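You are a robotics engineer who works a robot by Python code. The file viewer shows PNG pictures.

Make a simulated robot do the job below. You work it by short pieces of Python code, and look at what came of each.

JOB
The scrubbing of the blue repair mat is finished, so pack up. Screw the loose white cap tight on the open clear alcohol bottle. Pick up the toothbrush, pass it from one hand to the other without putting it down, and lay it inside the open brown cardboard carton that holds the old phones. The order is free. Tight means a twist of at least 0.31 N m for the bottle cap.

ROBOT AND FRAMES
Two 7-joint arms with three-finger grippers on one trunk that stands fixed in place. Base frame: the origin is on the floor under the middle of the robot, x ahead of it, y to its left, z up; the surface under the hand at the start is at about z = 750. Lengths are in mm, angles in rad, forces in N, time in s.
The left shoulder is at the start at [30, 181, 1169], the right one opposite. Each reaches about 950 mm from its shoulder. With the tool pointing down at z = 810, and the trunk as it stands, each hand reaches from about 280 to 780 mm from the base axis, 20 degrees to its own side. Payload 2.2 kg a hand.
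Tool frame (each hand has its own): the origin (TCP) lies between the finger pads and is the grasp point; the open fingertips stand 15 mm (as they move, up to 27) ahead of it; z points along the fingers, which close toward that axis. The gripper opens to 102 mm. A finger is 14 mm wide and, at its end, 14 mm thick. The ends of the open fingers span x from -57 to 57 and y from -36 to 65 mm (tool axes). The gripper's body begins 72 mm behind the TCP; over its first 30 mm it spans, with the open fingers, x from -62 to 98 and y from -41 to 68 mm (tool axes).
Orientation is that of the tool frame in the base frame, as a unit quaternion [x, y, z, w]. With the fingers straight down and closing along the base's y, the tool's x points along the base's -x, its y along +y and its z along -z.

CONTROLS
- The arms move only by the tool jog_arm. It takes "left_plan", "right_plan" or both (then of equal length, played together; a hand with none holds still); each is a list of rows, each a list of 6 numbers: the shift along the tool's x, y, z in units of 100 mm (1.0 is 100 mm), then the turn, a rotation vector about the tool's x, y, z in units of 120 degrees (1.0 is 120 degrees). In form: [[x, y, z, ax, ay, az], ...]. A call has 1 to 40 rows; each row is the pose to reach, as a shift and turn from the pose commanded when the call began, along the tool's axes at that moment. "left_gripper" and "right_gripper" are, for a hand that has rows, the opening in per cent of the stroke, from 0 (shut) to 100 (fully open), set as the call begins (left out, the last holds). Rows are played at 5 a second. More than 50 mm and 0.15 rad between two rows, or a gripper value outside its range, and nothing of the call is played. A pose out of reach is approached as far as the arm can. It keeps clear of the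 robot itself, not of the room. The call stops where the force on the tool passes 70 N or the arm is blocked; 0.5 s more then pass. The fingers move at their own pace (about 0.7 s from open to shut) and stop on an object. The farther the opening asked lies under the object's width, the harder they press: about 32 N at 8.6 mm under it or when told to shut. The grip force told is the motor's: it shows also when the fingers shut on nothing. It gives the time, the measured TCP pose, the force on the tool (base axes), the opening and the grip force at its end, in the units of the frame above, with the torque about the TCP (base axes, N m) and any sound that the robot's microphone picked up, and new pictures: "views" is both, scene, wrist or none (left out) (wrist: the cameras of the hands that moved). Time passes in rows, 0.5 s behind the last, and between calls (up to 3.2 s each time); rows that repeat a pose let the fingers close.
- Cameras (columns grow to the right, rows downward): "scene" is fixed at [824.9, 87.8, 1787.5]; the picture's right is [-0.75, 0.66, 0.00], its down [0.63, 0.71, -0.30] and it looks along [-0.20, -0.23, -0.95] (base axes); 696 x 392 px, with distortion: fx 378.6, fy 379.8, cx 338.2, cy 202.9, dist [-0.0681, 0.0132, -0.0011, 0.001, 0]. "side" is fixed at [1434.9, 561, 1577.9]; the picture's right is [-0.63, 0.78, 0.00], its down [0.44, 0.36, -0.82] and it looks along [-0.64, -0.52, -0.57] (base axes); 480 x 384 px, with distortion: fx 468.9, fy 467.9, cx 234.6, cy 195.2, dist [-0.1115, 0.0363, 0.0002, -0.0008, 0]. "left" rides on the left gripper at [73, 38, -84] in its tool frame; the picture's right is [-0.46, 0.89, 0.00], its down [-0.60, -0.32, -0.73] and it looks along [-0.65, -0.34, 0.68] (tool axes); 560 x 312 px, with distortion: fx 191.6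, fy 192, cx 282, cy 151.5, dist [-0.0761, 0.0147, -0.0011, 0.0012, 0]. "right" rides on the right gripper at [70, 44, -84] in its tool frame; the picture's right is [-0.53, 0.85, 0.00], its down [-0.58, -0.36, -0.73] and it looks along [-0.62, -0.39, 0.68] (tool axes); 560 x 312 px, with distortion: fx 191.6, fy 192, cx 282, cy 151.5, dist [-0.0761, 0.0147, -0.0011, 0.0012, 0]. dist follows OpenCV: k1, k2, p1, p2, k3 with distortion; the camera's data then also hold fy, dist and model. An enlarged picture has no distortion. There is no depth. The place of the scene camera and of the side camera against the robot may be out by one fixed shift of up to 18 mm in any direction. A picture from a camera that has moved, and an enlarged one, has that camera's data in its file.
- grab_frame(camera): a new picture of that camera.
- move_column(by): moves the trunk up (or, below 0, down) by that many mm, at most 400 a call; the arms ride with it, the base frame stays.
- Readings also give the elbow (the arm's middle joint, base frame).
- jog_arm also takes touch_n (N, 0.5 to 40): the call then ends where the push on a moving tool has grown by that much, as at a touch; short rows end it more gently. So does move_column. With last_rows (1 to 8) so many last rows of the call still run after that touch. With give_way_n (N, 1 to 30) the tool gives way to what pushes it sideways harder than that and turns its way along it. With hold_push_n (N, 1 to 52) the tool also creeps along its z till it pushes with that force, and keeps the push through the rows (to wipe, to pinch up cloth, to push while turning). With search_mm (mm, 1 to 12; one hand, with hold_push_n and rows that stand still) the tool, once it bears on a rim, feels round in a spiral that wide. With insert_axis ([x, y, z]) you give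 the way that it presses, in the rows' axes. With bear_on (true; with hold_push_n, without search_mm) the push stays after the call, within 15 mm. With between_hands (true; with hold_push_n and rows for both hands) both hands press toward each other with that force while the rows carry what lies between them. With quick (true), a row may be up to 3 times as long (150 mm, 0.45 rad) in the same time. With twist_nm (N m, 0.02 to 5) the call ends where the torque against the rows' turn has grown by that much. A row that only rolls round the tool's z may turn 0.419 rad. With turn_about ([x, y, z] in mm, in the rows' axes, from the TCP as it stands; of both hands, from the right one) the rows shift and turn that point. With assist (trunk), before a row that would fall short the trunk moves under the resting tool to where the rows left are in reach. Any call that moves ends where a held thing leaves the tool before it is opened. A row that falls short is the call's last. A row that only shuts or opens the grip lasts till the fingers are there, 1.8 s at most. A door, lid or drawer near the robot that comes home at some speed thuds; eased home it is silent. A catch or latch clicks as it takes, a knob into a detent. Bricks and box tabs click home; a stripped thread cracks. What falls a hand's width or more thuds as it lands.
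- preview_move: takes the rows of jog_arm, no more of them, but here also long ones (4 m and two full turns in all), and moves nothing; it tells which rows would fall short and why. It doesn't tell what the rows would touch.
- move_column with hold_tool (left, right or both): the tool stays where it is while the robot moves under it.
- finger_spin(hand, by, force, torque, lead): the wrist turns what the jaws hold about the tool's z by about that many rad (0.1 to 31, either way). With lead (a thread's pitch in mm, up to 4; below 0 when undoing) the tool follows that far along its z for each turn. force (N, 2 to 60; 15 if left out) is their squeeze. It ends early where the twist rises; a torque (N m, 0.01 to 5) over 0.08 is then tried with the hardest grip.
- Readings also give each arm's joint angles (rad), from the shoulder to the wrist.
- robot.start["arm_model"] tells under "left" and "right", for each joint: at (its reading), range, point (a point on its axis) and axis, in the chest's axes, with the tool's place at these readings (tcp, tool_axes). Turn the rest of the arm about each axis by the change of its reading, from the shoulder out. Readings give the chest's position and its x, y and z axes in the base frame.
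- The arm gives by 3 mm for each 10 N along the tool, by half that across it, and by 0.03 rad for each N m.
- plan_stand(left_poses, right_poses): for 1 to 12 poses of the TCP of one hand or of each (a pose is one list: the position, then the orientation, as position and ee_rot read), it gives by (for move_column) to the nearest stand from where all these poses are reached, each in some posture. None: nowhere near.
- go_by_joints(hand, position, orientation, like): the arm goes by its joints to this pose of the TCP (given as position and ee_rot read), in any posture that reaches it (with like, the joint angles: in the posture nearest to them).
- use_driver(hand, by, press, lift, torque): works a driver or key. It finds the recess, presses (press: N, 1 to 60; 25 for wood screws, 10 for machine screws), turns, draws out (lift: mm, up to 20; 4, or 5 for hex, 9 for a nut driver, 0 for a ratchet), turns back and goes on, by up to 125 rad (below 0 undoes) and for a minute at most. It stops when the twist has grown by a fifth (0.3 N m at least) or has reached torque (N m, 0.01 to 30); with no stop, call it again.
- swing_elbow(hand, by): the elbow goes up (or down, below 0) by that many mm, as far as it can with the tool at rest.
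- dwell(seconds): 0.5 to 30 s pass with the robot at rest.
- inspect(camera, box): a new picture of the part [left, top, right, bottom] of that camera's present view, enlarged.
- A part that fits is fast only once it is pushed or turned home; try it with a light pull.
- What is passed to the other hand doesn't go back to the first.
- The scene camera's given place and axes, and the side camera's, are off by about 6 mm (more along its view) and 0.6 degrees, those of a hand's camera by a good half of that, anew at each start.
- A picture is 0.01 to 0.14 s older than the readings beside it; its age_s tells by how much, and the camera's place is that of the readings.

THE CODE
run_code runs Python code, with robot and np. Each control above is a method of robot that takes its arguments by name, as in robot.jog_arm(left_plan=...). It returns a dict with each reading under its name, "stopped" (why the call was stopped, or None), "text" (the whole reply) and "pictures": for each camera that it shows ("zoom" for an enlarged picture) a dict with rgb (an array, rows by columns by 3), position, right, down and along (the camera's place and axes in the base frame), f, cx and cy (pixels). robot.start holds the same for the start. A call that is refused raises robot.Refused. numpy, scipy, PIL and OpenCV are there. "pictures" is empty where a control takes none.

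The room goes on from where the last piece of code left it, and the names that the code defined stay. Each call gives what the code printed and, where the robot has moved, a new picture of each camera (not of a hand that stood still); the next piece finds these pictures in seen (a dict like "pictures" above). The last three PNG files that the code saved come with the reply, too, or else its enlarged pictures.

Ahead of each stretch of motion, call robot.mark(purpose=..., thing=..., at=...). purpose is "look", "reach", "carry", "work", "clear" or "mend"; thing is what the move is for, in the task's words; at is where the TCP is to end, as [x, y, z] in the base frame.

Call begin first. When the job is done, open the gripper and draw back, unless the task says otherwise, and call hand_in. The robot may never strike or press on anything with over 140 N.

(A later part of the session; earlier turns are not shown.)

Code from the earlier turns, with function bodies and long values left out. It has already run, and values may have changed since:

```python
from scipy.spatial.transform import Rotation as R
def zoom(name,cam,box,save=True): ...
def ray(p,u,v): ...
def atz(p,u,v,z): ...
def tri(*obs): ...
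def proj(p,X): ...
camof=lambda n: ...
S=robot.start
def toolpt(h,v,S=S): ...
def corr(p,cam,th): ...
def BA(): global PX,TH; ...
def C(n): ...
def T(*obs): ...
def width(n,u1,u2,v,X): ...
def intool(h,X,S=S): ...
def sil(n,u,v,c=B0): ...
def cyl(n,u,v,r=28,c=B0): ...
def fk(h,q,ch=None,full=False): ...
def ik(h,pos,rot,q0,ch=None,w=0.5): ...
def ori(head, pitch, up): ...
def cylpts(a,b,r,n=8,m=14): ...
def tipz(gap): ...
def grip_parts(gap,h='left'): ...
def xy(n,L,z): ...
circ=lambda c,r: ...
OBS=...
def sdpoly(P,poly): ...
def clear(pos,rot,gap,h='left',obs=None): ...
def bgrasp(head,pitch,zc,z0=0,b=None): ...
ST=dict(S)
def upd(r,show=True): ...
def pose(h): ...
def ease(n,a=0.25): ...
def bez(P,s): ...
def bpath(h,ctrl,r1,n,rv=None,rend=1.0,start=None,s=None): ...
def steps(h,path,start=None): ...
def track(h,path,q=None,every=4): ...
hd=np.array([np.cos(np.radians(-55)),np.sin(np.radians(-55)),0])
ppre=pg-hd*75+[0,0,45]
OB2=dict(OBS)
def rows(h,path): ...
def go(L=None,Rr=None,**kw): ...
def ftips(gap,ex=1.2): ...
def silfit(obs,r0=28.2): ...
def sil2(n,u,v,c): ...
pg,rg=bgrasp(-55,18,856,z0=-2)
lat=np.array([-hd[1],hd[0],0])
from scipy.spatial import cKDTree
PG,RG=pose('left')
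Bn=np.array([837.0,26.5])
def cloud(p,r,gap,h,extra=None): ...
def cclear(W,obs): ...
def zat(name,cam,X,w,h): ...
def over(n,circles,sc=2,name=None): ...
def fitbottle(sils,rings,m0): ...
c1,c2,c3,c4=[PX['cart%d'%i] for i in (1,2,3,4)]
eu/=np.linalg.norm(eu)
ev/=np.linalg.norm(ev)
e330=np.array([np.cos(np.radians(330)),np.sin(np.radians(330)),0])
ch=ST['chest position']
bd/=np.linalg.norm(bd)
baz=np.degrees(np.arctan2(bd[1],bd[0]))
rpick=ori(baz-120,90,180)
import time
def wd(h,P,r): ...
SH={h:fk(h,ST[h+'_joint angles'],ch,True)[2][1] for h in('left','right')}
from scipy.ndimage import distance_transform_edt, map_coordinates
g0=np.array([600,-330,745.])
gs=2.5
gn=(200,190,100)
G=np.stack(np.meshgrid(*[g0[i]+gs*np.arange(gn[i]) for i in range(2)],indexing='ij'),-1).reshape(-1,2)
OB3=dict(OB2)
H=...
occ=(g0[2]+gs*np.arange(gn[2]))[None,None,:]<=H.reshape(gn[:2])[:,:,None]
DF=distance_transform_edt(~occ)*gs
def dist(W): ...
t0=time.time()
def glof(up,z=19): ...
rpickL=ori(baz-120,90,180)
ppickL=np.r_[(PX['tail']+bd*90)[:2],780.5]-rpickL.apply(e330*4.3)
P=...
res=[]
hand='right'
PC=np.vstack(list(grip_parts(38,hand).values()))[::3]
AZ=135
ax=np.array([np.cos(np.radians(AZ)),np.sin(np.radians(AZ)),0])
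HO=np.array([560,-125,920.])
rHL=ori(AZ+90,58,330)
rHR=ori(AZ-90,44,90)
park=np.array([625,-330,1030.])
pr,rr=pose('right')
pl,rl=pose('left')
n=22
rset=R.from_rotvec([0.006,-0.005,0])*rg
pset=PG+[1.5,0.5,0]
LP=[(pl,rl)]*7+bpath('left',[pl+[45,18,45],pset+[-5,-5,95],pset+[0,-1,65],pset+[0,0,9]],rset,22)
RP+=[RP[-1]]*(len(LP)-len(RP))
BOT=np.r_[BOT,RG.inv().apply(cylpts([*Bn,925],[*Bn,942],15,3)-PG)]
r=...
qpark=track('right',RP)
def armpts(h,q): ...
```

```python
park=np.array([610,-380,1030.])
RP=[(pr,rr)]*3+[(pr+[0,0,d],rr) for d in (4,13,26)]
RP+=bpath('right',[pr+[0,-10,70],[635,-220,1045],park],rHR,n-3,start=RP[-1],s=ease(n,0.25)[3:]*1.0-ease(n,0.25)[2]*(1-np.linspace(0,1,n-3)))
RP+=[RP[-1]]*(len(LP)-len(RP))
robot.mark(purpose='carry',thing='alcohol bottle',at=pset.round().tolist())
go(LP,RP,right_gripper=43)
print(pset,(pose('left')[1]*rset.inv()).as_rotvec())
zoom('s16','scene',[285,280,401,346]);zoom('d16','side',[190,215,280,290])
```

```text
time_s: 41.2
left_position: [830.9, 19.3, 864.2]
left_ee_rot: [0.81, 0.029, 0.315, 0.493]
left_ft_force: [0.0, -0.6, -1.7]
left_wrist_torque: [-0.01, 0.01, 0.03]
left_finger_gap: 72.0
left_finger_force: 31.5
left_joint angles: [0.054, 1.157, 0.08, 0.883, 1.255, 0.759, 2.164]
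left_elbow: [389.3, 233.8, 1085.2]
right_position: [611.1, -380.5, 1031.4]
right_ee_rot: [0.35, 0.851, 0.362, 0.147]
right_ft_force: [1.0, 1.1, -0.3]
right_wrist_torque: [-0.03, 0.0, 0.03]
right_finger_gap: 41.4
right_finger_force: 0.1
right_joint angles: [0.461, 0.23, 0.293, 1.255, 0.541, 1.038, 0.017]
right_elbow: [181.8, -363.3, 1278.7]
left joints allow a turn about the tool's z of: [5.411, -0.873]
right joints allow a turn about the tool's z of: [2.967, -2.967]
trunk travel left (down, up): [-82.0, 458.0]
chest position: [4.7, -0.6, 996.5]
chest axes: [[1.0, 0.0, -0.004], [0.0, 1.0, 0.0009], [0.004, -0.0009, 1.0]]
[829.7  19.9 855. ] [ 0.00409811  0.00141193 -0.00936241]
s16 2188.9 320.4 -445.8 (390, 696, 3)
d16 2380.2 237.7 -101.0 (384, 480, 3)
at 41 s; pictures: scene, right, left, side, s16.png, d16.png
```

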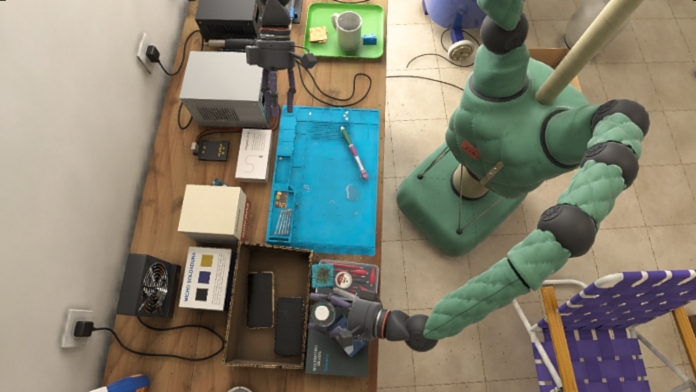

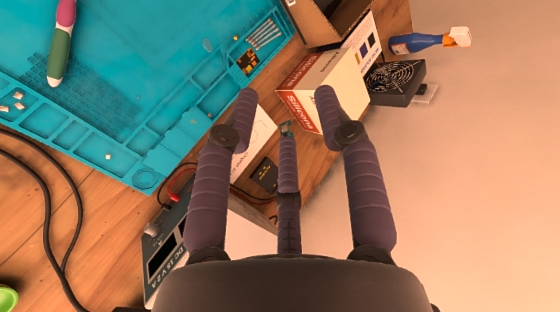

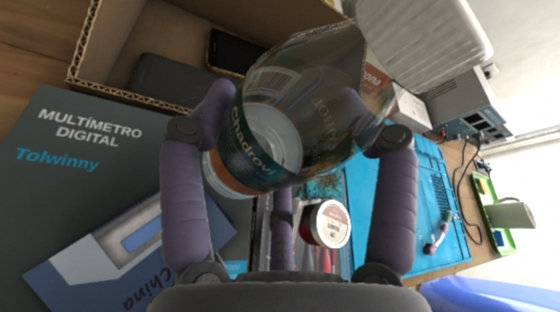

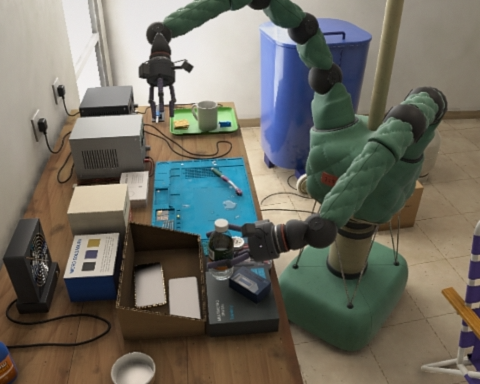

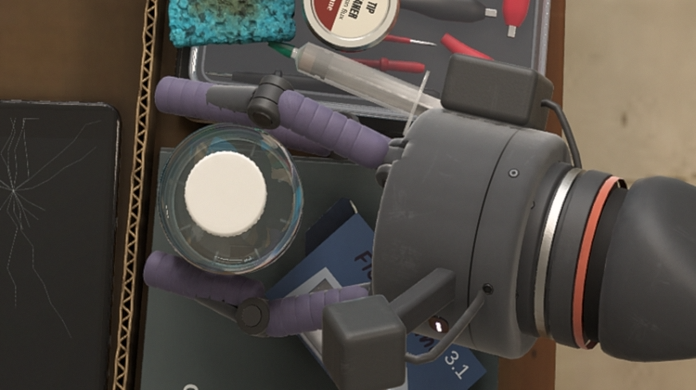

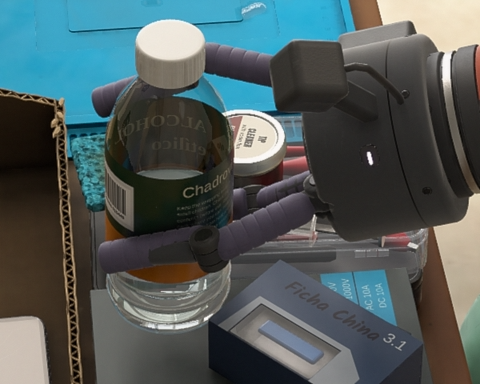

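```python
pl,rl=pose('left')
robot.mark(purpose='carry',thing='alcohol bottle',at=pset.round().tolist())
go([(pl+[-0.6,0.4,-d],rl) for d in (2,4,6,7.2,8.4,9.6,10.8,12)],None,touch_n=2.5)
zoom('s17','scene',[285,280,401,346]);zoom('d17','side',[190,215,280,290])
```

```text
time_s: 43.6
left_position: [830.1, 19.2, 855.0]
left_ee_rot: [0.812, 0.029, 0.314, 0.492]
left_ft_force: [-0.2, -0.2, 0.0]
left_wrist_torque: [-0.02, 0.01, 0.01]
left_finger_gap: 72.0
left_finger_force: 30.7
left_joint angles: [0.058, 1.171, 0.086, 0.876, 1.264, 0.759, 2.149]
left_elbow: [390.8, 232.0, 1080.4]
right_position: [610.9, -380.5, 1031.3]
right_ee_rot: [0.351, 0.851, 0.362, 0.147]
right_ft_force: [0.4, 0.5, 0.0]
right_wrist_torque: [-0.02, -0.01, 0.02]
right_finger_gap: 41.4
right_finger_force: 0.0
right_joint angles: [0.461, 0.23, 0.293, 1.255, 0.541, 1.038, 0.017]
right_elbow: [183.7, -361.3, 1276.1]
left joints allow a turn about the tool's z of: [5.411, -0.873]
trunk travel left (down, up): [-82.0, 458.0]
chest position: [4.5, -0.7, 996.5]
chest axes: [[1.0, 0.0, -0.0038], [0.0, 1.0, 0.001], [0.0038, -0.001, 1.0]]
stopped in row 8 (left hand): the force on the tool changed by as much as was asked; the commanded pose now lies on the row's line, as far along as the tool got
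s17 2188.9 320.4 -445.8 (390, 696, 3)
d17 2380.2 237.7 -101.0 (384, 480, 3)
at 44 s; pictures: scene, left, side, s17.png, d17.png
```

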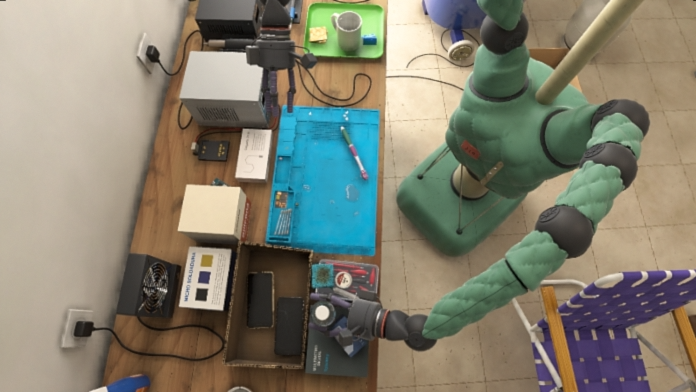

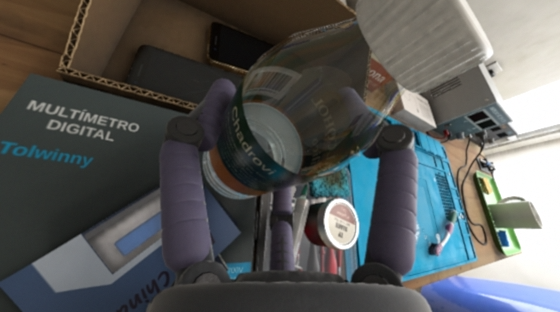

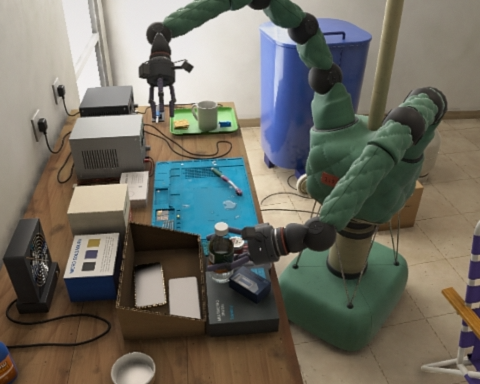

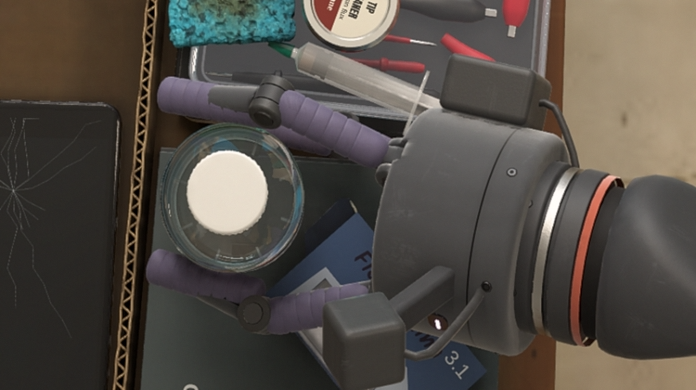

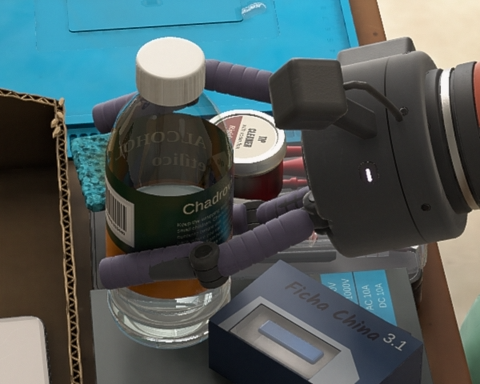

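```python
pl,rl=pose('left');ch=ST['chest position']
p1=pl+[0,0,1.2]-lat*0.6
pback=p1-hd*68+[0,0,40]
LP=[(pl,rl),(p1,rl),(p1,rl)]+[(bez([p1,p1-hd*30+[0,0,16],pback],t),rl) for t in (0.06,0.2,0.42,0.7,1.0)]
ppp=ppickL+[0,0,55]
qa=ik('left',pback,rl,ST['left_joint angles'],ch)[0];qb=ik('left',ppp,rpickL,[-.76,1.05,.15,1.1,-.3,1.05,.1],ch)[0]
m=32
tt=(np.arange(m)+.5)/m
vp=np.minimum(1,(1-tt)/0.25);sp=np.cumsum(vp)/vp.sum()
fine=np.linspace(0,1,200);RR=[fk('left',qa+(qb-qa)*t,ch)[1] for t in fine]
arc=np.r_[0,np.cumsum([(a.inv()*b).magnitude() for a,b in zip(RR,RR[1:])])];print(arc[-1])
sr=np.interp(ease(m,0.1),arc/arc[-1],fine)
LP+=[(bez([pback,pback-hd*75+[-25,0,40],[540,-130,930],ppp],a),fk('left',qa+(qb-qa)*b,ch)[1]) for a,b in zip(sp,sr)]
print(len(LP),steps('left',LP),np.linalg.norm(np.diff(np.array(rows('left',LP))[:,3:],axis=0),axis=1).max()*np.radians(120))
track('left',LP)
Rc=cKDTree(cloud(*pose('right'),42,'right'))
for p,r in LP[2::3]: 
    W=cloud(p,r,92,'left');print(p.round(),cclear(W,OB2),round(Rc.query(W)[0].min()))
print(robot.preview_move(left_plan=rows('left',LP))['text'])
```

```text
3.989755762586522
40 (np.float64(26.0), 0.138) 0.15968952472709078
0 [830.  19. 855.] [0.06 1.19 0.08 0.86 1.25 0.76 2.17] 0.0
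4 [823.  29. 863.] [0.07 1.14 0.1  0.91 1.26 0.76 2.14] 0.0
8 [783.  80. 900.] [0.13 0.92 0.15 1.11 1.27 0.81 2.06] 0.0
12 [745.  79. 913.] [0.13 0.88 0.13 1.11 1.01 0.95 1.86] 0.0
16 [697.  47. 919.] [0.06 0.84 0.13 1.13 0.78 1.06 1.54] 0.0
20 [645.  -6. 918.] [-0.06  0.79  0.16  1.18  0.59  1.08  1.21] 0.0
24 [593. -73. 909.] [-0.22  0.76  0.2   1.23  0.4   1.06  0.92] 0.0
28 [ 543. -147.  890.] [-0.42  0.8   0.22  1.23  0.21  1.03  0.68] 0.0
32 [ 502. -218.  863.] [-0.6   0.9   0.23  1.16  0.01  1.03  0.45] 0.0
36 [ 482. -258.  841.] [-0.74  1.01  0.21  1.09 -0.2   1.07  0.18] 0.0
39 [ 478. -266.  836.] [-0.78  1.04  0.21  1.07 -0.28  1.09  0.08] 0.0
[830.  19. 856.] [(3.7, 'bottle'), (4.7, 'syr')] 394
[814.  41. 871.] [(5.3, 'bottle'), (15.4, 'syr')] 401
[783.  80. 900.] [(33.7, 'bottle'), (38.2, 'syr')] 415
[755.  82. 910.] [(36.0, 'bottle'), (43.6, 'syr')] 403
[722.  66. 917.] [(44.5, 'bottle'), (47.2, 'neck')] 386
[685.  36. 919.] [(63.6, 'tin'), (67.3, 'syr')] 366
[645.  -6. 918.] [(65.7, 'tin'), (73.6, 'case')] 305
[606. -56. 912.] [(92.6, 'case'), (96.8, 'tin')] 247
[ 567. -110.  901.] [(141.1, 'case'), (143.4, 'tin')] 210
[ 532. -165.  885.] [(192.0, 'case'), (203.1, 'sponge')] 183
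[ 502. -218.  863.] [(225.4, 'case'), (238.4, 'sponge')] 126
[ 485. -251.  845.] [(250.2, 'case'), (258.2, 'sponge')] 59
[ 478. -265.  836.] [(266.2, 'case'), (272.2, 'sponge')] 38
every row is in reach
at 44 s; pictures: scene, side
```

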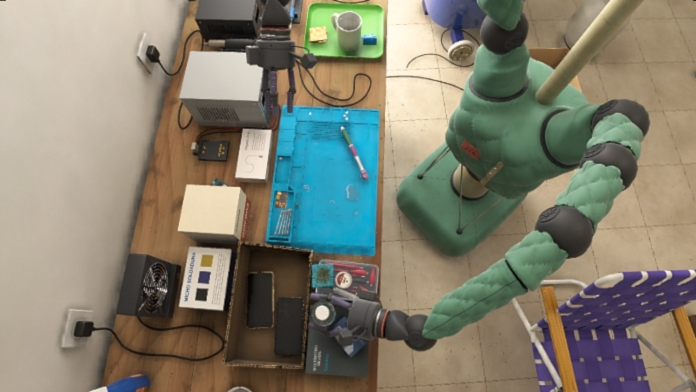

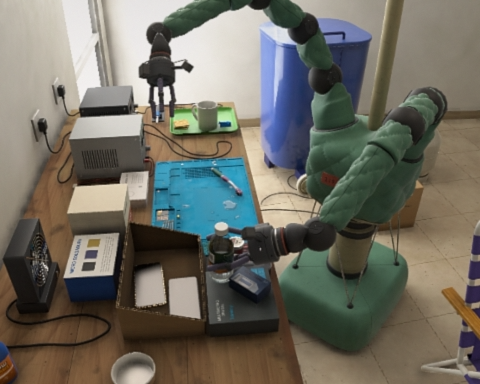

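```python
rv=np.array(rows('left',[(pl,r) for r in RR]))[:,3:]
arc=np.r_[0,np.cumsum(np.linalg.norm(np.diff(rv,axis=0),axis=1))]
sr=np.interp(ease(m,0.08),arc/arc[-1],fine)
LP=LP[:8]+[(bez([pback,pback-hd*75+[-25,0,40],[540,-130,930],ppp],a),fk('left',qa+(qb-qa)*b,ch)[1]) for a,b in zip(sp,sr)]
print(steps('left',LP),np.linalg.norm(np.diff(np.array(rows('left',LP))[:,3:],axis=0),axis=1).max()*np.radians(120))
robot.mark(purpose='reach',thing='toothbrush',at=ppickL.round().tolist())
go(LP,None,left_gripper=91)
print(ppp,(pose('left')[1]*rpickL.inv()).as_rotvec())
zoom('s18','scene',[285,280,401,346]);zat('d18','side',[475,-265,790],90,72);zoom('l18','left',[150,0,430,170])
```

```text
(np.float64(26.0), 0.14) 0.13985561204917207
time_s: 52.5
left_position: [478.5, -266.2, 833.8]
left_ee_rot: [0.418, 0.908, 0.0, 0.001]
left_ft_force: [0.2, 0.4, -0.7]
left_wrist_torque: [0.02, 0.02, 0.0]
left_finger_gap: 91.1
left_finger_force: 0.1
left_joint angles: [-0.78, 1.009, 0.251, 1.065, -0.281, 1.077, 0.084]
left_elbow: [276.6, -6.5, 1194.0]
right_position: [610.9, -380.5, 1031.3]
right_ee_rot: [0.351, 0.851, 0.362, 0.147]
right_ft_force: [-0.8, 0.8, 0.0]
right_wrist_torque: [-0.03, 0.0, 0.0]
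right_finger_gap: 41.4
right_finger_force: 0.0
right_joint angles: [0.457, 0.23, 0.293, 1.255, 0.539, 1.037, 0.021]
right_elbow: [183.7, -361.3, 1276.1]
left joints allow a turn about the tool's z of: [2.967, -2.793]
trunk travel left (down, up): [-82.0, 458.0]
chest position: [3.5, -3.1, 997.0]
chest axes: [[1.0, 0.0, -0.0031], [0.0, 1.0, 0.0025], [0.0031, -0.0025, 1.0]]
[ 477.61708883 -266.30973243  835.5       ] [-0.00084025 -0.00181583  0.00393567]
s18 2188.9 320.4 -445.8 (390, 696, 3)
d18 2488.6 291.0 315.7 (384, 480, 3)
l18 327.5 265.6 278.5 (312, 560, 3)
at 52 s; pictures: scene, left, side, s18.png, d18.png, l18.png
```

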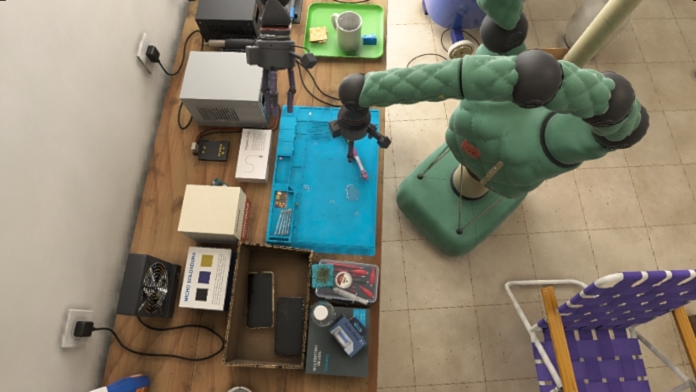

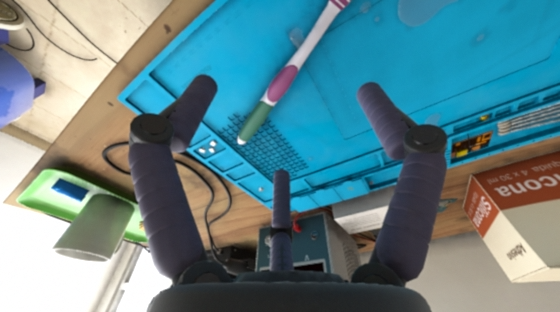

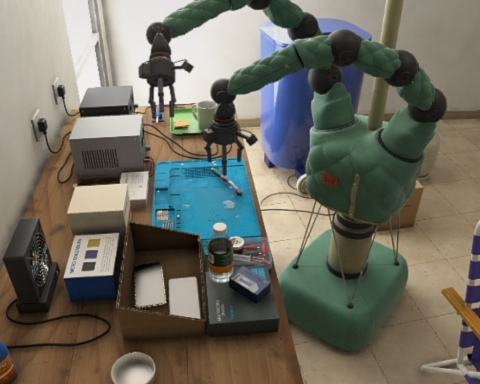

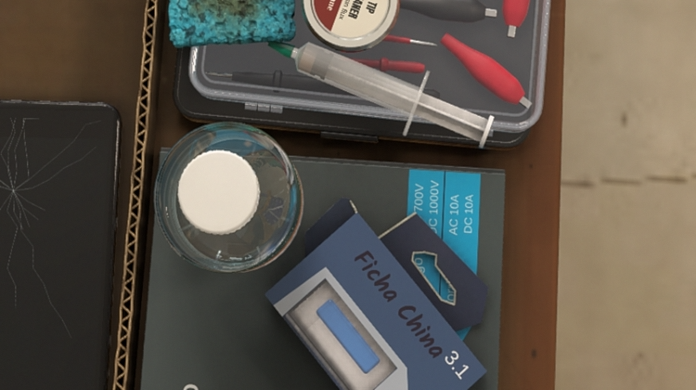

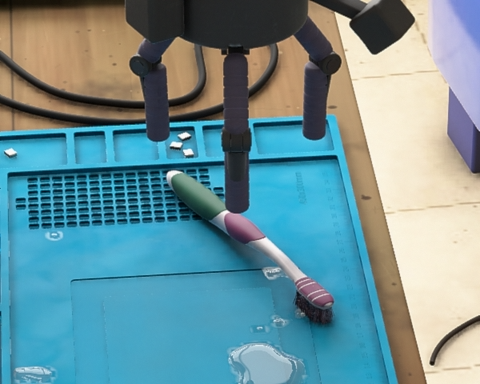

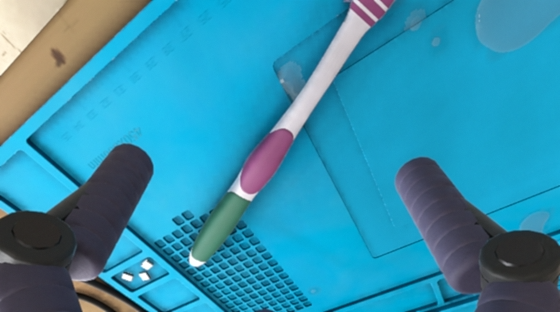

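```python
print('tail',proj(C('l18'),PX['tail']),'drop',proj(C('l18'),PX['drop']),[proj(C('l18'),PX[k]).round() for k in 'ABC'])
print([proj(C('d18'),toolpt('left',f,ST)).round(0) for f in ftips(91)])
pc=T(('l18',267,161),('d18',242,226),('st',323,195));print(pc)
robot.mark(purpose='reach',thing='toothbrush',at=ppickL.round().tolist())
go(bpath('left',[ppickL+[0,0,0.3]],rpickL,7),None,left_gripper=44)
zat('d19','side',[475,-265,780],80,64);zoom('l19','left',[170,20,400,190])
```

```text
tail [193.35835083 262.46486703] drop [438.02688102  42.48694152] [array([129., 275.]), array([146., 274.]), array([149., 263.])]
[array([236., 208.]), array([156., 137.]), array([312., 135.])]
(array([ 474.1, -263.5,  766.5]), [1.0, 1.4, 0.4])
time_s: 54.3
left_position: [477.2, -268.5, 780.9]
left_ee_rot: [0.418, 0.908, 0.0, 0.001]
left_ft_force: [-0.1, 0.1, 0.5]
left_wrist_torque: [-0.02, 0.02, 0.0]
left_finger_gap: 43.1
left_finger_force: 0.0
left_joint angles: [-0.763, 1.068, 0.288, 1.054, -0.302, 0.993, 0.098]
left_elbow: [288.7, -17.0, 1166.8]
right_position: [610.9, -380.5, 1031.3]
right_ee_rot: [0.351, 0.851, 0.362, 0.147]
right_ft_force: [-0.6, 0.2, -0.2]
right_wrist_torque: [0.0, -0.01, -0.01]
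right_finger_gap: 41.4
right_finger_force: 0.0
right_joint angles: [0.457, 0.23, 0.293, 1.255, 0.539, 1.037, 0.021]
right_elbow: [183.7, -361.3, 1276.1]
left joints allow a turn about the tool's z of: [2.967, -2.793]
trunk travel left (down, up): [-82.0, 458.0]
chest position: [3.6, -3.1, 996.9]
chest axes: [[1.0, 0.0, -0.0032], [0.0, 1.0, 0.0025], [0.0032, -0.0025, 1.0]]
d19 2800.9 297.4 319.1 (384, 480, 3)
l19 334.4 274.9 242.5 (312, 560, 3)
at 54 s; pictures: scene, left, side, d19.png, l19.png
```

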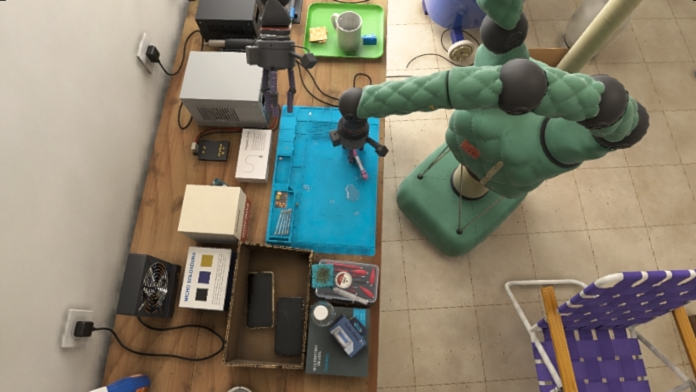

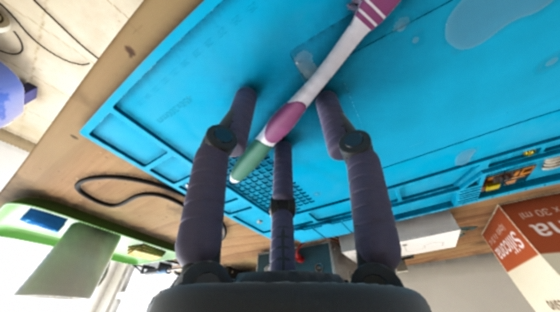

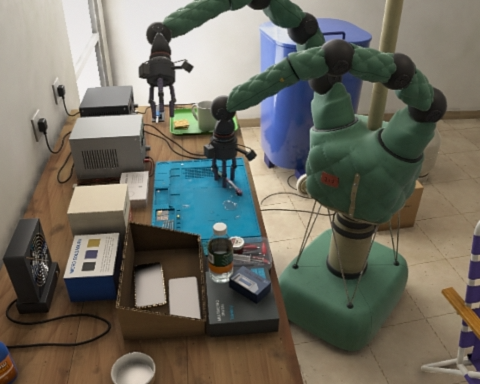

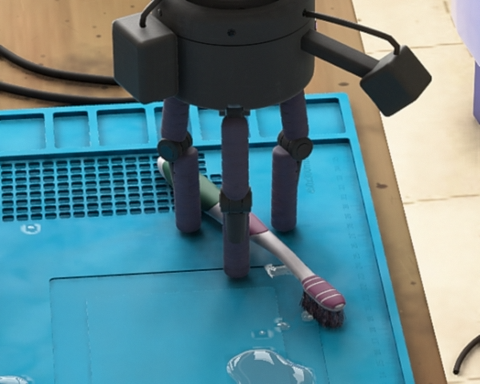

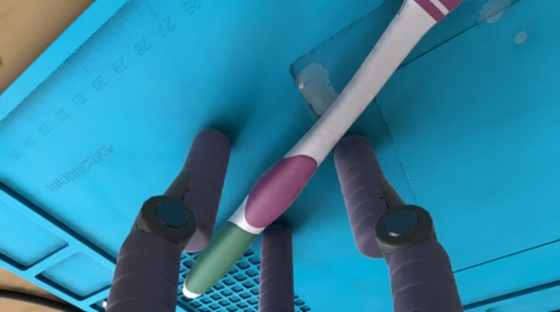

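```python
robot.mark(purpose='reach',thing='toothbrush',at=ppickL.round().tolist())
upd(robot.jog_arm(left_plan=[[0]*6],left_gripper=0))
zat('d20','side',[475,-265,780],80,64);zoom('l20','left',[170,20,400,190])
```

```text
time_s: 55.6
left_position: [477.5, -266.9, 780.0]
left_ee_rot: [0.421, 0.907, -0.001, 0.003]
left_ft_force: [-0.4, 0.5, -0.3]
left_mean force: [0.02, -0.05, -0.1]
left_wrist_torque: [0.0, -0.02, 0.01]
left_finger_gap: 17.3
left_finger_force: 31.6
left_joint angles: [-0.763, 1.063, 0.291, 1.061, -0.304, 0.986, 0.094]
left_elbow: [282.7, -18.2, 1170.3]
right_position: [610.9, -380.5, 1031.3]
right_ee_rot: [0.351, 0.851, 0.362, 0.147]
right_ft_force: [-0.8, 0.6, -1.0]
right_mean force: [-0.23, -0.04, -0.13]
right_wrist_torque: [-0.02, -0.01, -0.01]
right_finger_gap: 41.4
right_finger_force: 0.0
right_joint angles: [0.457, 0.23, 0.293, 1.255, 0.539, 1.037, 0.021]
right_elbow: [183.7, -361.3, 1276.1]
left joints allow a turn about the tool's z of: [2.967, -2.793]
trunk travel left (down, up): [-82.0, 458.0]
chest position: [3.5, -3.1, 997.0]
chest axes: [[1.0, 0.0, -0.0031], [0.0, 1.0, 0.0025], [0.0031, -0.0025, 1.0]]
d20 2800.9 297.4 319.1 (384, 480, 3)
l20 334.4 274.9 242.5 (312, 560, 3)
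at 56 s; pictures: scene, left, side, d20.png, l20.png
```

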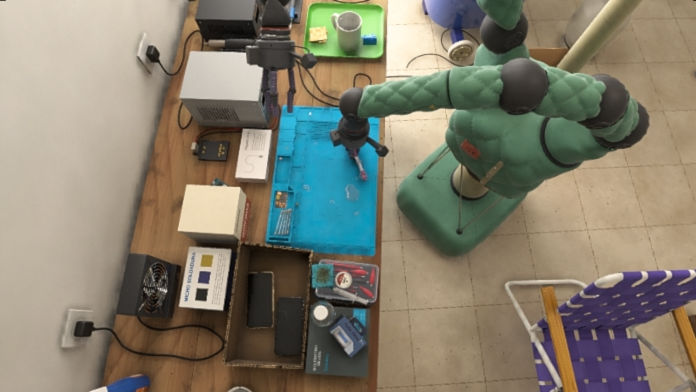

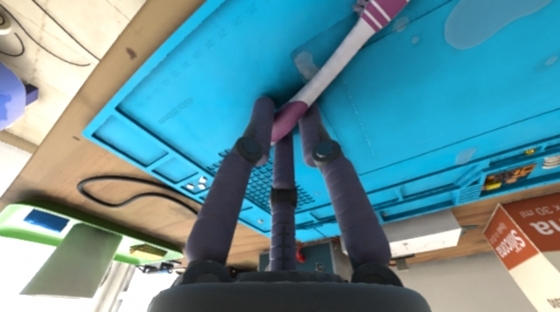

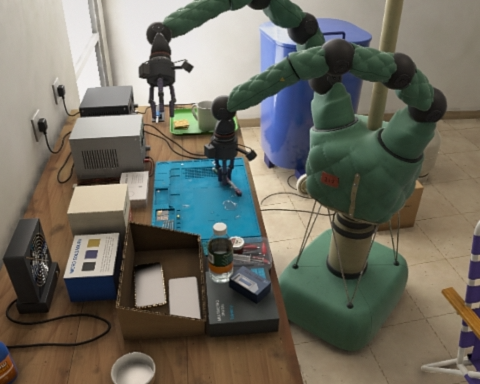

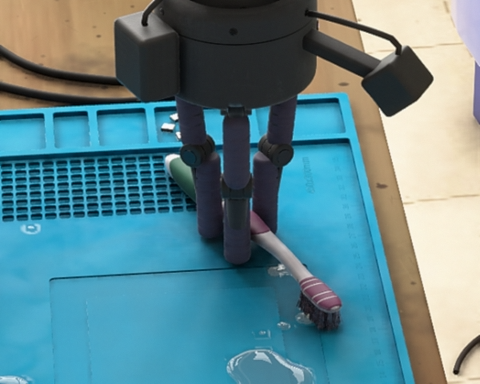

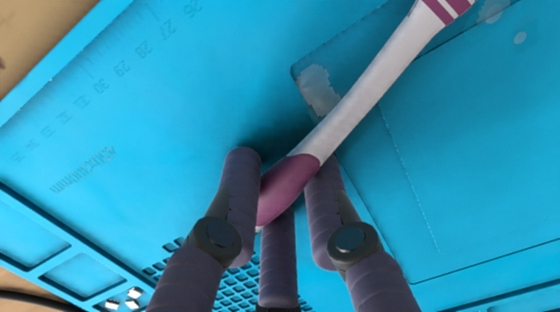

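```python
pl,rl=pose('left');pr,rr=pose('right')
PHL=HO-rHL.apply(glof(330,19))
PHR=HO-ax*54-rHR.apply(glof(90,17))
pre=PHR-rHR.apply([0,0,42])
n=16
LP=bpath('left',[pl+[0,0,70],PHL+[-35,-50,0],PHL],rHL,n)
LP=[(p,R.from_rotvec((rHL*rl.inv()).as_rotvec()*t)*rl) for (p,_),t in zip(LP,np.r_[0,0,ease(n-2)])]
RP=[(pr,rr)]*5+bpath('right',[pre-rHR.apply([0,0,40])+[30,-60,10],pre],rHR,14)
LP+=[LP[-1]]*3
BR=rl.inv().apply(cylpts(PX['tail'],PX['head'],8,20,8)-pl)
ds=[round(cKDTree(cloud(p,r,18,'left',BR)).query(cloud(p2,r2,42,'right'))[0].min()) for (p,r),(p2,r2) in zip(LP,RP)]
print(ds,steps('left',LP),steps('right',RP));track('right',RP)
t=robot.preview_move(left_plan=rows('left',LP+LP[-1:]),right_plan=rows('right',RP+[(PHR,rHR)]))['text'];print(t)
if min(ds)>15 and t.startswith('every'):
    robot.mark(purpose='carry',thing='toothbrush',at=PHL.round().tolist())
    go(LP,RP)
    zat('s21','scene',HO-ax*20,130,74);zat('d21','side',HO-ax*20,110,88);zoom('r21','right',[130,0,430,180])
```

```text
[71, 67, 59, 51, 47, 51, 63, 74, 81, 82, 62, 53, 55, 55, 50, 41, 33, 28, 26] (np.float64(23.6), 0.118) (np.float64(21.1), 0.001)
0 [ 611. -380. 1031.] [0.46 0.24 0.29 1.25 0.54 1.03 0.02] 0.0
4 [ 611. -380. 1031.] [0.46 0.24 0.29 1.25 0.54 1.03 0.02] 0.0
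8 [ 597. -336. 1016.] [0.4  0.15 0.36 1.38 0.56 0.91 0.01] 0.0
12 [ 578. -264.  988.] [ 0.3   0.04  0.46  1.56  0.61  0.72 -0.01] 0.0
16 [ 567. -204.  962.] [ 0.2  -0.01  0.54  1.66  0.68  0.57 -0.03] 0.0
18 [ 566. -195.  958.] [ 0.19 -0.01  0.55  1.67  0.69  0.54 -0.03] 0.0
every row is in reach
time_s: 60.0
left_position: [571.5, -118.0, 933.7]
left_ee_rot: [-0.125, 0.953, -0.166, -0.219]
left_ft_force: [0.3, 0.7, -0.6]
left_wrist_torque: [0.06, 0.02, 0.01]
left_finger_gap: 17.3
left_finger_force: 31.9
left_joint angles: [-0.374, 0.977, 0.099, 0.916, 0.192, 1.489, 0.653]
left_elbow: [342.2, 119.1, 1188.9]
right_position: [565.5, -193.4, 956.0]
right_ee_rot: [0.351, 0.851, 0.362, 0.147]
right_ft_force: [0.6, 0.1, -0.3]
right_wrist_torque: [0.01, 0.01, 0.02]
right_finger_gap: 41.4
right_finger_force: 0.1
right_joint angles: [0.19, -0.024, 0.552, 1.674, 0.693, 0.553, -0.037]
right_elbow: [152.6, -316.0, 1300.6]
left joints allow a turn about the tool's z of: [3.665, -2.269]
right joints allow a turn about the tool's z of: [3.142, -3.142]
trunk travel left (down, up): [-82.0, 458.0]
chest position: [3.7, -1.6, 996.2]
chest axes: [[1.0, 0.0, -0.0034], [0.0, 1.0, 0.0012], [0.0034, -0.0012, 1.0]]
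s21 1990.6 237.9 299.4 (390, 696, 3)
d21 2032.8 233.5 341.4 (384, 480, 3)
r21 307.7 284.9 263.4 (312, 560, 3)
at 60 s; pictures: scene, right, left, side, s21.png, d21.png, r21.png
```

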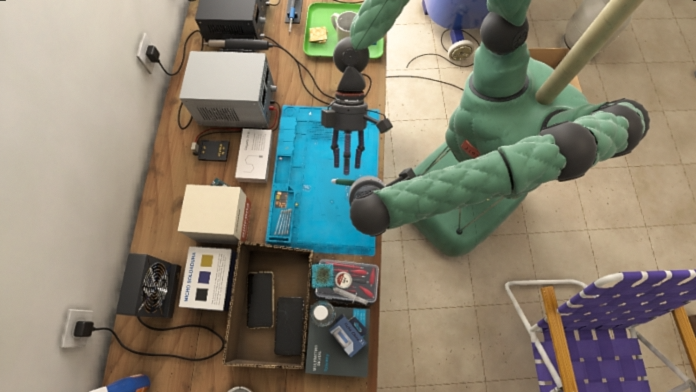

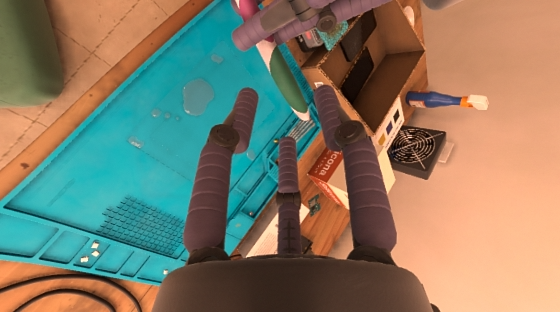

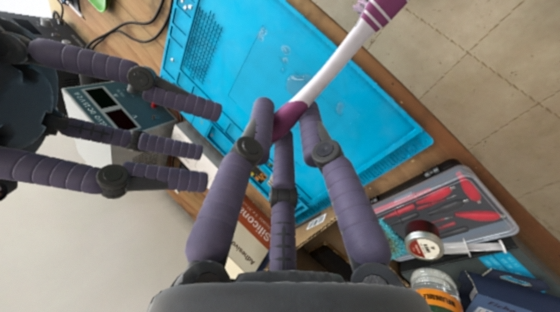

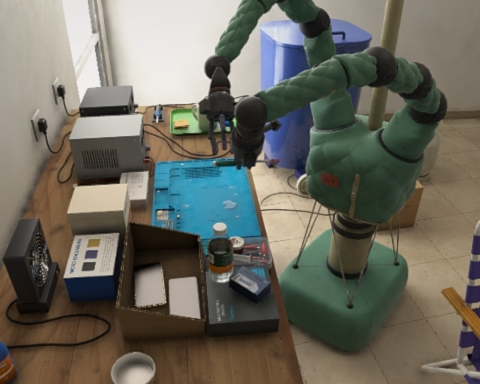

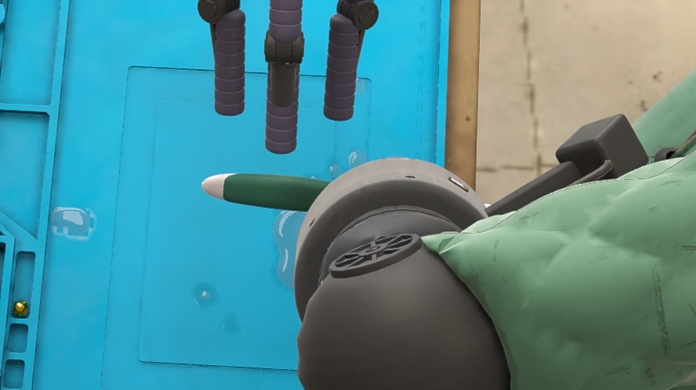

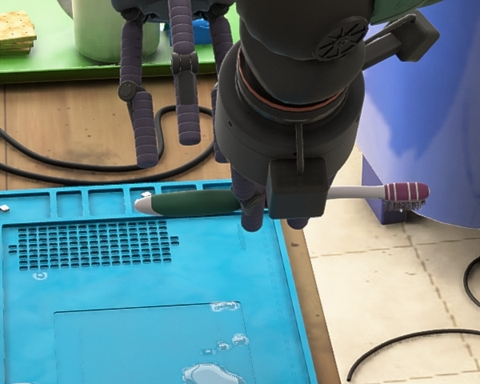

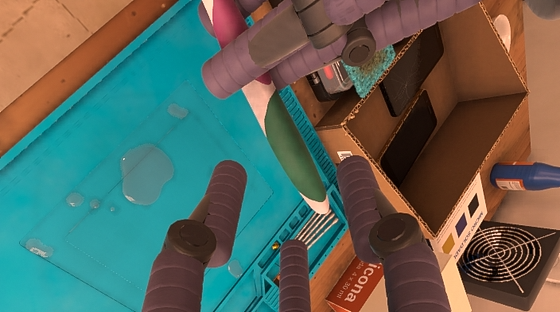

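```python
tl=T(('s21',202,185),('d21',135,205),('r21',326,213));print(tl,intool('right',tl[0],ST))
tl2=T(('s21',202,185),('d21',135,205));print(tl2,intool('right',tl2[0],ST))
print('f90',intool('right',T(('s21',281,148),('d21',189,140))[0],ST),'f210',intool('right',T(('s21',229,111),('d21',148,161))[0],ST),ftips(41.4))
def plane(n,a,b):
    o,d1=ray(C(n),*a);o,d2=ray(C(n),*b);v=np.cross(d1,d2);return v/np.linalg.norm(v)
N=np.array([plane('s21',(202,185),(315,195)),plane('d21',(135,205),(232,202.5)),plane('r21',(324,211),(260,97))])
u_,s_,vt=np.linalg.svd(N);d=vt[-1]*np.sign(vt[-1]@ax);print(d,s_,pose('right')[1].inv().apply(d))
for s_ in (20,36,52): print(s_,intool('right',tl[0]+d*s_,ST))
print(intool('left',tl[0],ST),pose('left')[1].inv().apply(d))
```

```text
(array([ 620.8, -188.6,  918.9]), [1.3, 1.3, 0.9]) [-36.1   2.8  56.1]
(array([ 619. , -190.2,  916.1]), [0.4, 0.4]) [-35.9  -0.9  56.3]
f90 [-0.4 27.6 24.8] f210 [-25.  -13.9  24.5] [array([1.76961462e-15, 2.89000000e+01, 2.69843452e+01]), array([-25.02813417, -14.45      ,  26.98434516]), array([ 25.02813417, -14.45      ,  26.98434516])]
[-0.66359946  0.74797361  0.01308525] [1.4045132  1.01338513 0.0198306 ] [0.9978871  0.0512772  0.03989979]
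20 [-16.1   3.8  56.9]
36 [-0.1  4.7 57.6]
52 [15.8  5.5 58.2]
[-38.1 -76.   20.2] [ 0.46126083  0.88639481 -0.03927701]
at 60 s; pictures: none, as the robot has not moved
```

```python
pr,rr=pose('right')
r1=rr*R.from_rotvec([0,0,0.03]);P1=pr+rr.apply([0,-0.7,41.5])
RP=bpath('right',[pr+rr.apply([0,-5,16]),pr+rr.apply([0,-5,41]),P1],r1,7)
A=cKDTree(cloud(*pose('left'),18,'left'));print([round(A.query(cloud(p,r,42,'right'))[0].min(),1) for p,r in RP])
robot.mark(purpose='reach',thing='toothbrush',at=P1.round().tolist())
go(None,RP)
zat('d22','side',HO-ax*20,110,88);zoom('r22','right',[170,20,400,190])
if np.linalg.norm(ST['right_ft_force'])<2.5:
    upd(robot.jog_arm(right_plan=[[0]*6],right_gripper=0))
    zat('d23','side',HO-ax*20,110,88);zoom('r23','right',[170,20,400,190]);zoom('l23','left',[130,40,400,230])
```

```text
[np.float64(19.3), np.float64(15.7), np.float64(14.8), np.float64(12.7), np.float64(9.5), np.float64(8.1), np.float64(7.4)]
time_s: 61.8
left_position: [571.5, -118.0, 933.7]
left_ee_rot: [-0.125, 0.953, -0.166, -0.219]
left_ft_force: [0.3, 0.3, -0.1]
left_wrist_torque: [0.0, 0.0, -0.02]
left_finger_gap: 17.3
left_finger_force: 31.8
left_joint angles: [-0.374, 0.977, 0.099, 0.918, 0.192, 1.489, 0.653]
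left_elbow: [342.2, 119.1, 1188.9]
right_position: [586.2, -173.9, 927.2]
right_ee_rot: [0.364, 0.846, 0.363, 0.144]
right_ft_force: [0.5, 0.2, 0.4]
right_wrist_torque: [0.01, 0.0, -0.02]
right_finger_gap: 41.4
right_finger_force: 0.1
right_joint angles: [0.157, 0.054, 0.586, 1.62, 0.747, 0.485, -0.052]
right_elbow: [180.2, -312.0, 1285.1]
right joints allow a turn about the tool's z of: [3.142, -3.142]
trunk travel left (down, up): [-82.0, 458.0]
chest position: [3.9, -1.5, 996.2]
chest axes: [[1.0, 0.0, -0.0035], [0.0, 1.0, 0.0011], [0.0035, -0.0011, 1.0]]
d22 2032.8 233.5 341.4 (384, 480, 3)
r22 334.4 274.9 242.5 (312, 560, 3)
time_s: 62.8
left_position: [570.9, -115.4, 933.4]
left_ee_rot: [-0.126, 0.953, -0.168, -0.22]
left_ft_force: [2.0, 1.1, 0.6]
left_mean force: [0.37, 0.35, 0.28]
left_wrist_torque: [-0.05, 0.02, 0.04]
left_finger_gap: 17.3
left_finger_force: 31.5
left_joint angles: [-0.372, 0.976, 0.099, 0.918, 0.195, 1.487, 0.653]
left_elbow: [344.7, 121.0, 1191.1]
right_position: [585.8, -173.7, 927.6]
right_ee_rot: [0.364, 0.846, 0.364, 0.143]
right_ft_force: [-1.0, -0.8, -0.4]
right_mean force: [-0.42, -0.32, 0.07]
right_wrist_torque: [0.01, -0.03, 0.06]
right_finger_gap: 18.0
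right_finger_force: 31.8
right_joint angles: [0.157, 0.052, 0.586, 1.621, 0.749, 0.485, -0.051]
right_elbow: [179.3, -310.4, 1286.1]
right joints allow a turn about the tool's z of: [3.142, -3.142]
trunk travel left (down, up): [-82.0, 458.0]
chest position: [3.9, -1.5, 996.1]
chest axes: [[1.0, 0.0, -0.0035], [0.0, 1.0, 0.0011], [0.0035, -0.0011, 1.0]]
d23 2032.8 233.5 341.4 (384, 480, 3)
r23 334.4 274.9 242.5 (312, 560, 3)
l23 295.0 310.3 183.2 (312, 560, 3)
at 63 s; pictures: scene, right, side, d23.png, r23.png, l23.png
```

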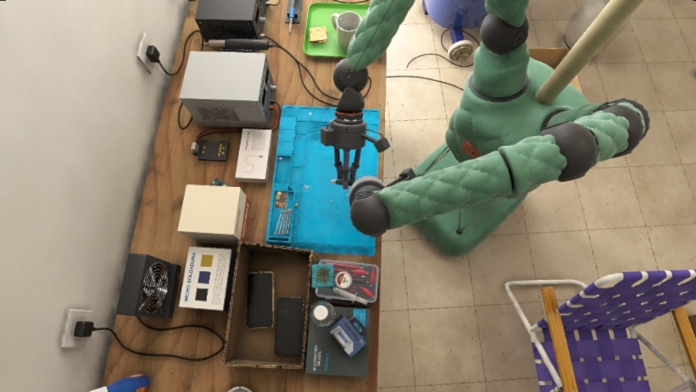

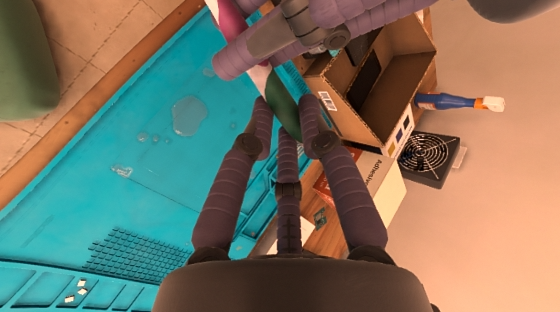

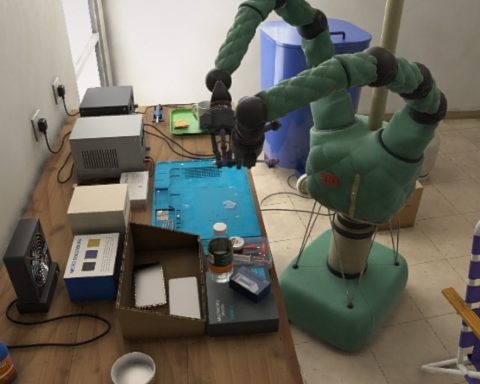

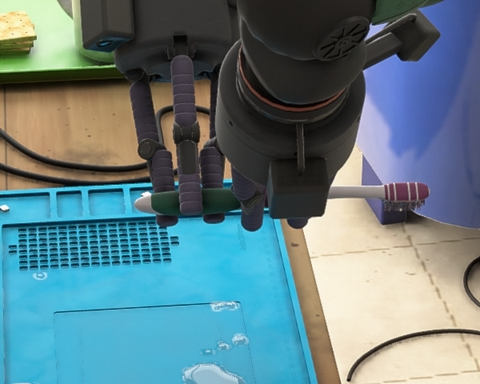

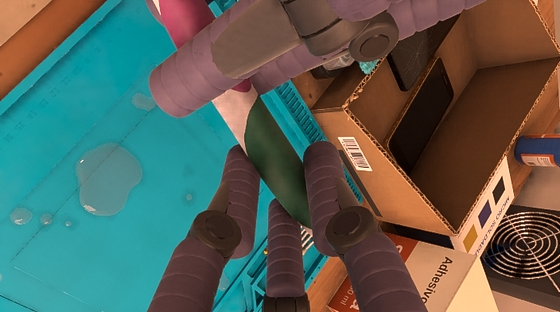

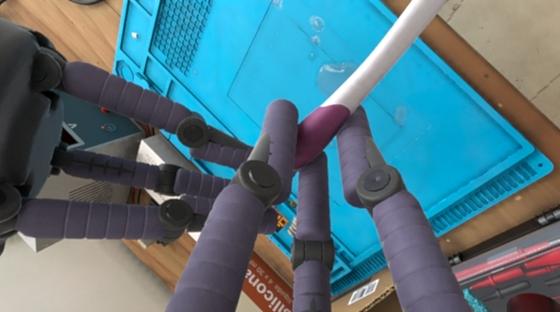

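```python
pl,rl=pose('left');pr,rr=pose('right');ch=ST['chest position']
SH={h:fk(h,ST[h+'_joint angles'],ch,True)[2][1] for h in('left','right')}
GR=np.array([0,3.7,16.5])
BRR=np.r_[cylpts(GR+[-36,0,-1.5],GR+[152,3,6],8,30,8),cylpts(GR+[120,-9,5],GR+[152,-9,6],8,5,8)]
PC=np.vstack(list(grip_parts(36,'right').values()))[::2]
res=[]
for h in range(-30,-9,2):
  a=np.array([np.cos(np.radians(h+88)),np.sin(np.radians(h+88)),0])
  for p in range(44,56,2):
    r=ori(h,p,90);Wp=r.apply(PC-GR);wz=r.apply(np.array([0,0,-228.5])-GR)
    for u in range(60,105,4):
      for v in range(70,120,4):
        X=c1*[1,1,0]+eu*u+ev*v+[0,0,786];w=np.linalg.norm(X+wz-SH['right'])
        if 690<w<705: res.append((round(float(min(dist(Wp+X).min(),dist(r.apply(BRR-GR)+X).min())),1),h,p,u,v,round(w)))
for p in range(44,56,2): print(sorted([x for x in res if x[2]==p],reverse=True)[:2])
rP=ori(-18,48,90);XP=c1*[1,1,0]+eu*82+ev*95+[0,0,786];PP=XP-rP.apply(GR);print(PP,wd('right',PP,rP))
preP=PP+[-4,-4,50]
zb=-rl.apply([0,0,1])
LP=[(pl,rl)]+[(pl+zb*d,rl) for d in (3,11,24)]
rest=np.array([560,150,1020.])
m=13;tt=(np.arange(m)+.5)/m;vp=np.minimum(np.minimum(1,0.6+tt*2),(1-tt)/0.3);sp=np.cumsum(vp)/vp.sum()
LP+=bpath('left',[pl+zb*90,rest],rl,m,start=LP[-1],s=sp)
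RP=[(pr,rr)]*7+bpath('right',[[720,-215,935],[870,-215,920],preP+[0,-10,45],preP],rP,20,rend=0.7)
LP+=[LP[-1]]*(len(RP)-len(LP))
for (p,r),(p2,r2) in list(zip(LP,RP))[::2]:
    Bc=cloud(p2,r2,18,'right',BRR);print(p2.round(),round(cKDTree(cloud(p,r,38,'left')).query(Bc)[0].min(),1),round(dist(Bc).min(),1),cclear(Bc,{k:OB2[k] for k in('bottle','neck')})[0],wd('right',p2,r2))
track('right',RP);print(steps('left',LP),steps('right',RP))
print(robot.preview_move(left_plan=rows('left',LP+LP[-1:]),right_plan=rows('right',RP+[(PP-[0,0,6],rP)]))['text'])
```

```text
[(21.5, -18, 44, 88, 106, 704), (21.3, -16, 44, 92, 106, 705)]
[(20.4, -18, 46, 84, 102, 703), (19.9, -20, 46, 84, 98, 704)]
[(18.5, -22, 48, 76, 94, 703), (18.0, -22, 48, 80, 90, 704)]
[(18.6, -26, 50, 72, 82, 704), (17.8, -24, 50, 72, 86, 703)]
[(15.8, -28, 52, 68, 74, 705), (14.9, -26, 52, 68, 78, 704)]
[(12.1, -28, 54, 64, 70, 705), (11.1, -26, 54, 64, 74, 704)]
[ 869.43031687 -121.68186271  795.78610638] 703
[ 586. -174.  928.] 1.5 99.0 (261.7, 'bottle') 462
[ 586. -174.  928.] 2.3 99.0 (261.7, 'bottle') 462
[ 586. -174.  928.] 17.1 99.0 (261.7, 'bottle') 462
[ 586. -174.  928.] 40.3 99.0 (261.7, 'bottle') 462
[ 600. -178.  928.] 58.1 99.0 (253.5, 'bottle') 471
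[ 643. -188.  929.] 60.3 99.0 (230.4, 'bottle') 501
[ 709. -197.  928.] 131.7 99.0 (152.8, 'bottle') 547
[ 768. -197.  922.] 234.0 74.4 (74.3, 'bottle') 592
[ 813. -187.  912.] 276.8 35.0 (35.4, 'bottle') 633
[ 844. -170.  899.] 229.8 36.2 (36.5, 'bottle') 668
[ 860. -151.  883.] 202.4 36.5 (51.7, 'bottle') 691
[ 865. -134.  864.] 189.2 38.4 (49.7, 'neck') 697
[ 865. -127.  851.] 182.5 36.5 (39.1, 'neck') 698
[ 865. -126.  846.] 181.3 32.2 (36.9, 'neck') 698
0 [ 586. -174.  928.] [ 0.16  0.06  0.59  1.61  0.75  0.49 -0.06] 0.0
4 [ 586. -174.  928.] [ 0.16  0.06  0.59  1.61  0.75  0.49 -0.06] 0.0
8 [ 600. -178.  928.] [ 0.16  0.1   0.57  1.59  0.73  0.46 -0.  ] 0.0
12 [ 709. -197.  928.] [0.09 0.39 0.37 1.41 0.3  0.29 0.7 ] 0.0
16 [ 813. -187.  912.] [-0.03  0.66  0.45  0.91 -0.69  0.44  2.  ] 0.0
20 [ 860. -151.  883.] [-0.13  1.02  0.35  0.53 -0.91  0.74  2.43] 0.0
24 [ 865. -127.  851.] [-0.15  1.12  0.32  0.47 -0.93  0.74  2.46] 0.0
26 [ 865. -126.  846.] [-0.15  1.13  0.32  0.46 -0.94  0.73  2.47] 0.0
(np.float64(35.1), 0.0) (np.float64(33.8), 0.103)
every row is in reach
at 63 s; pictures: scene, side
```

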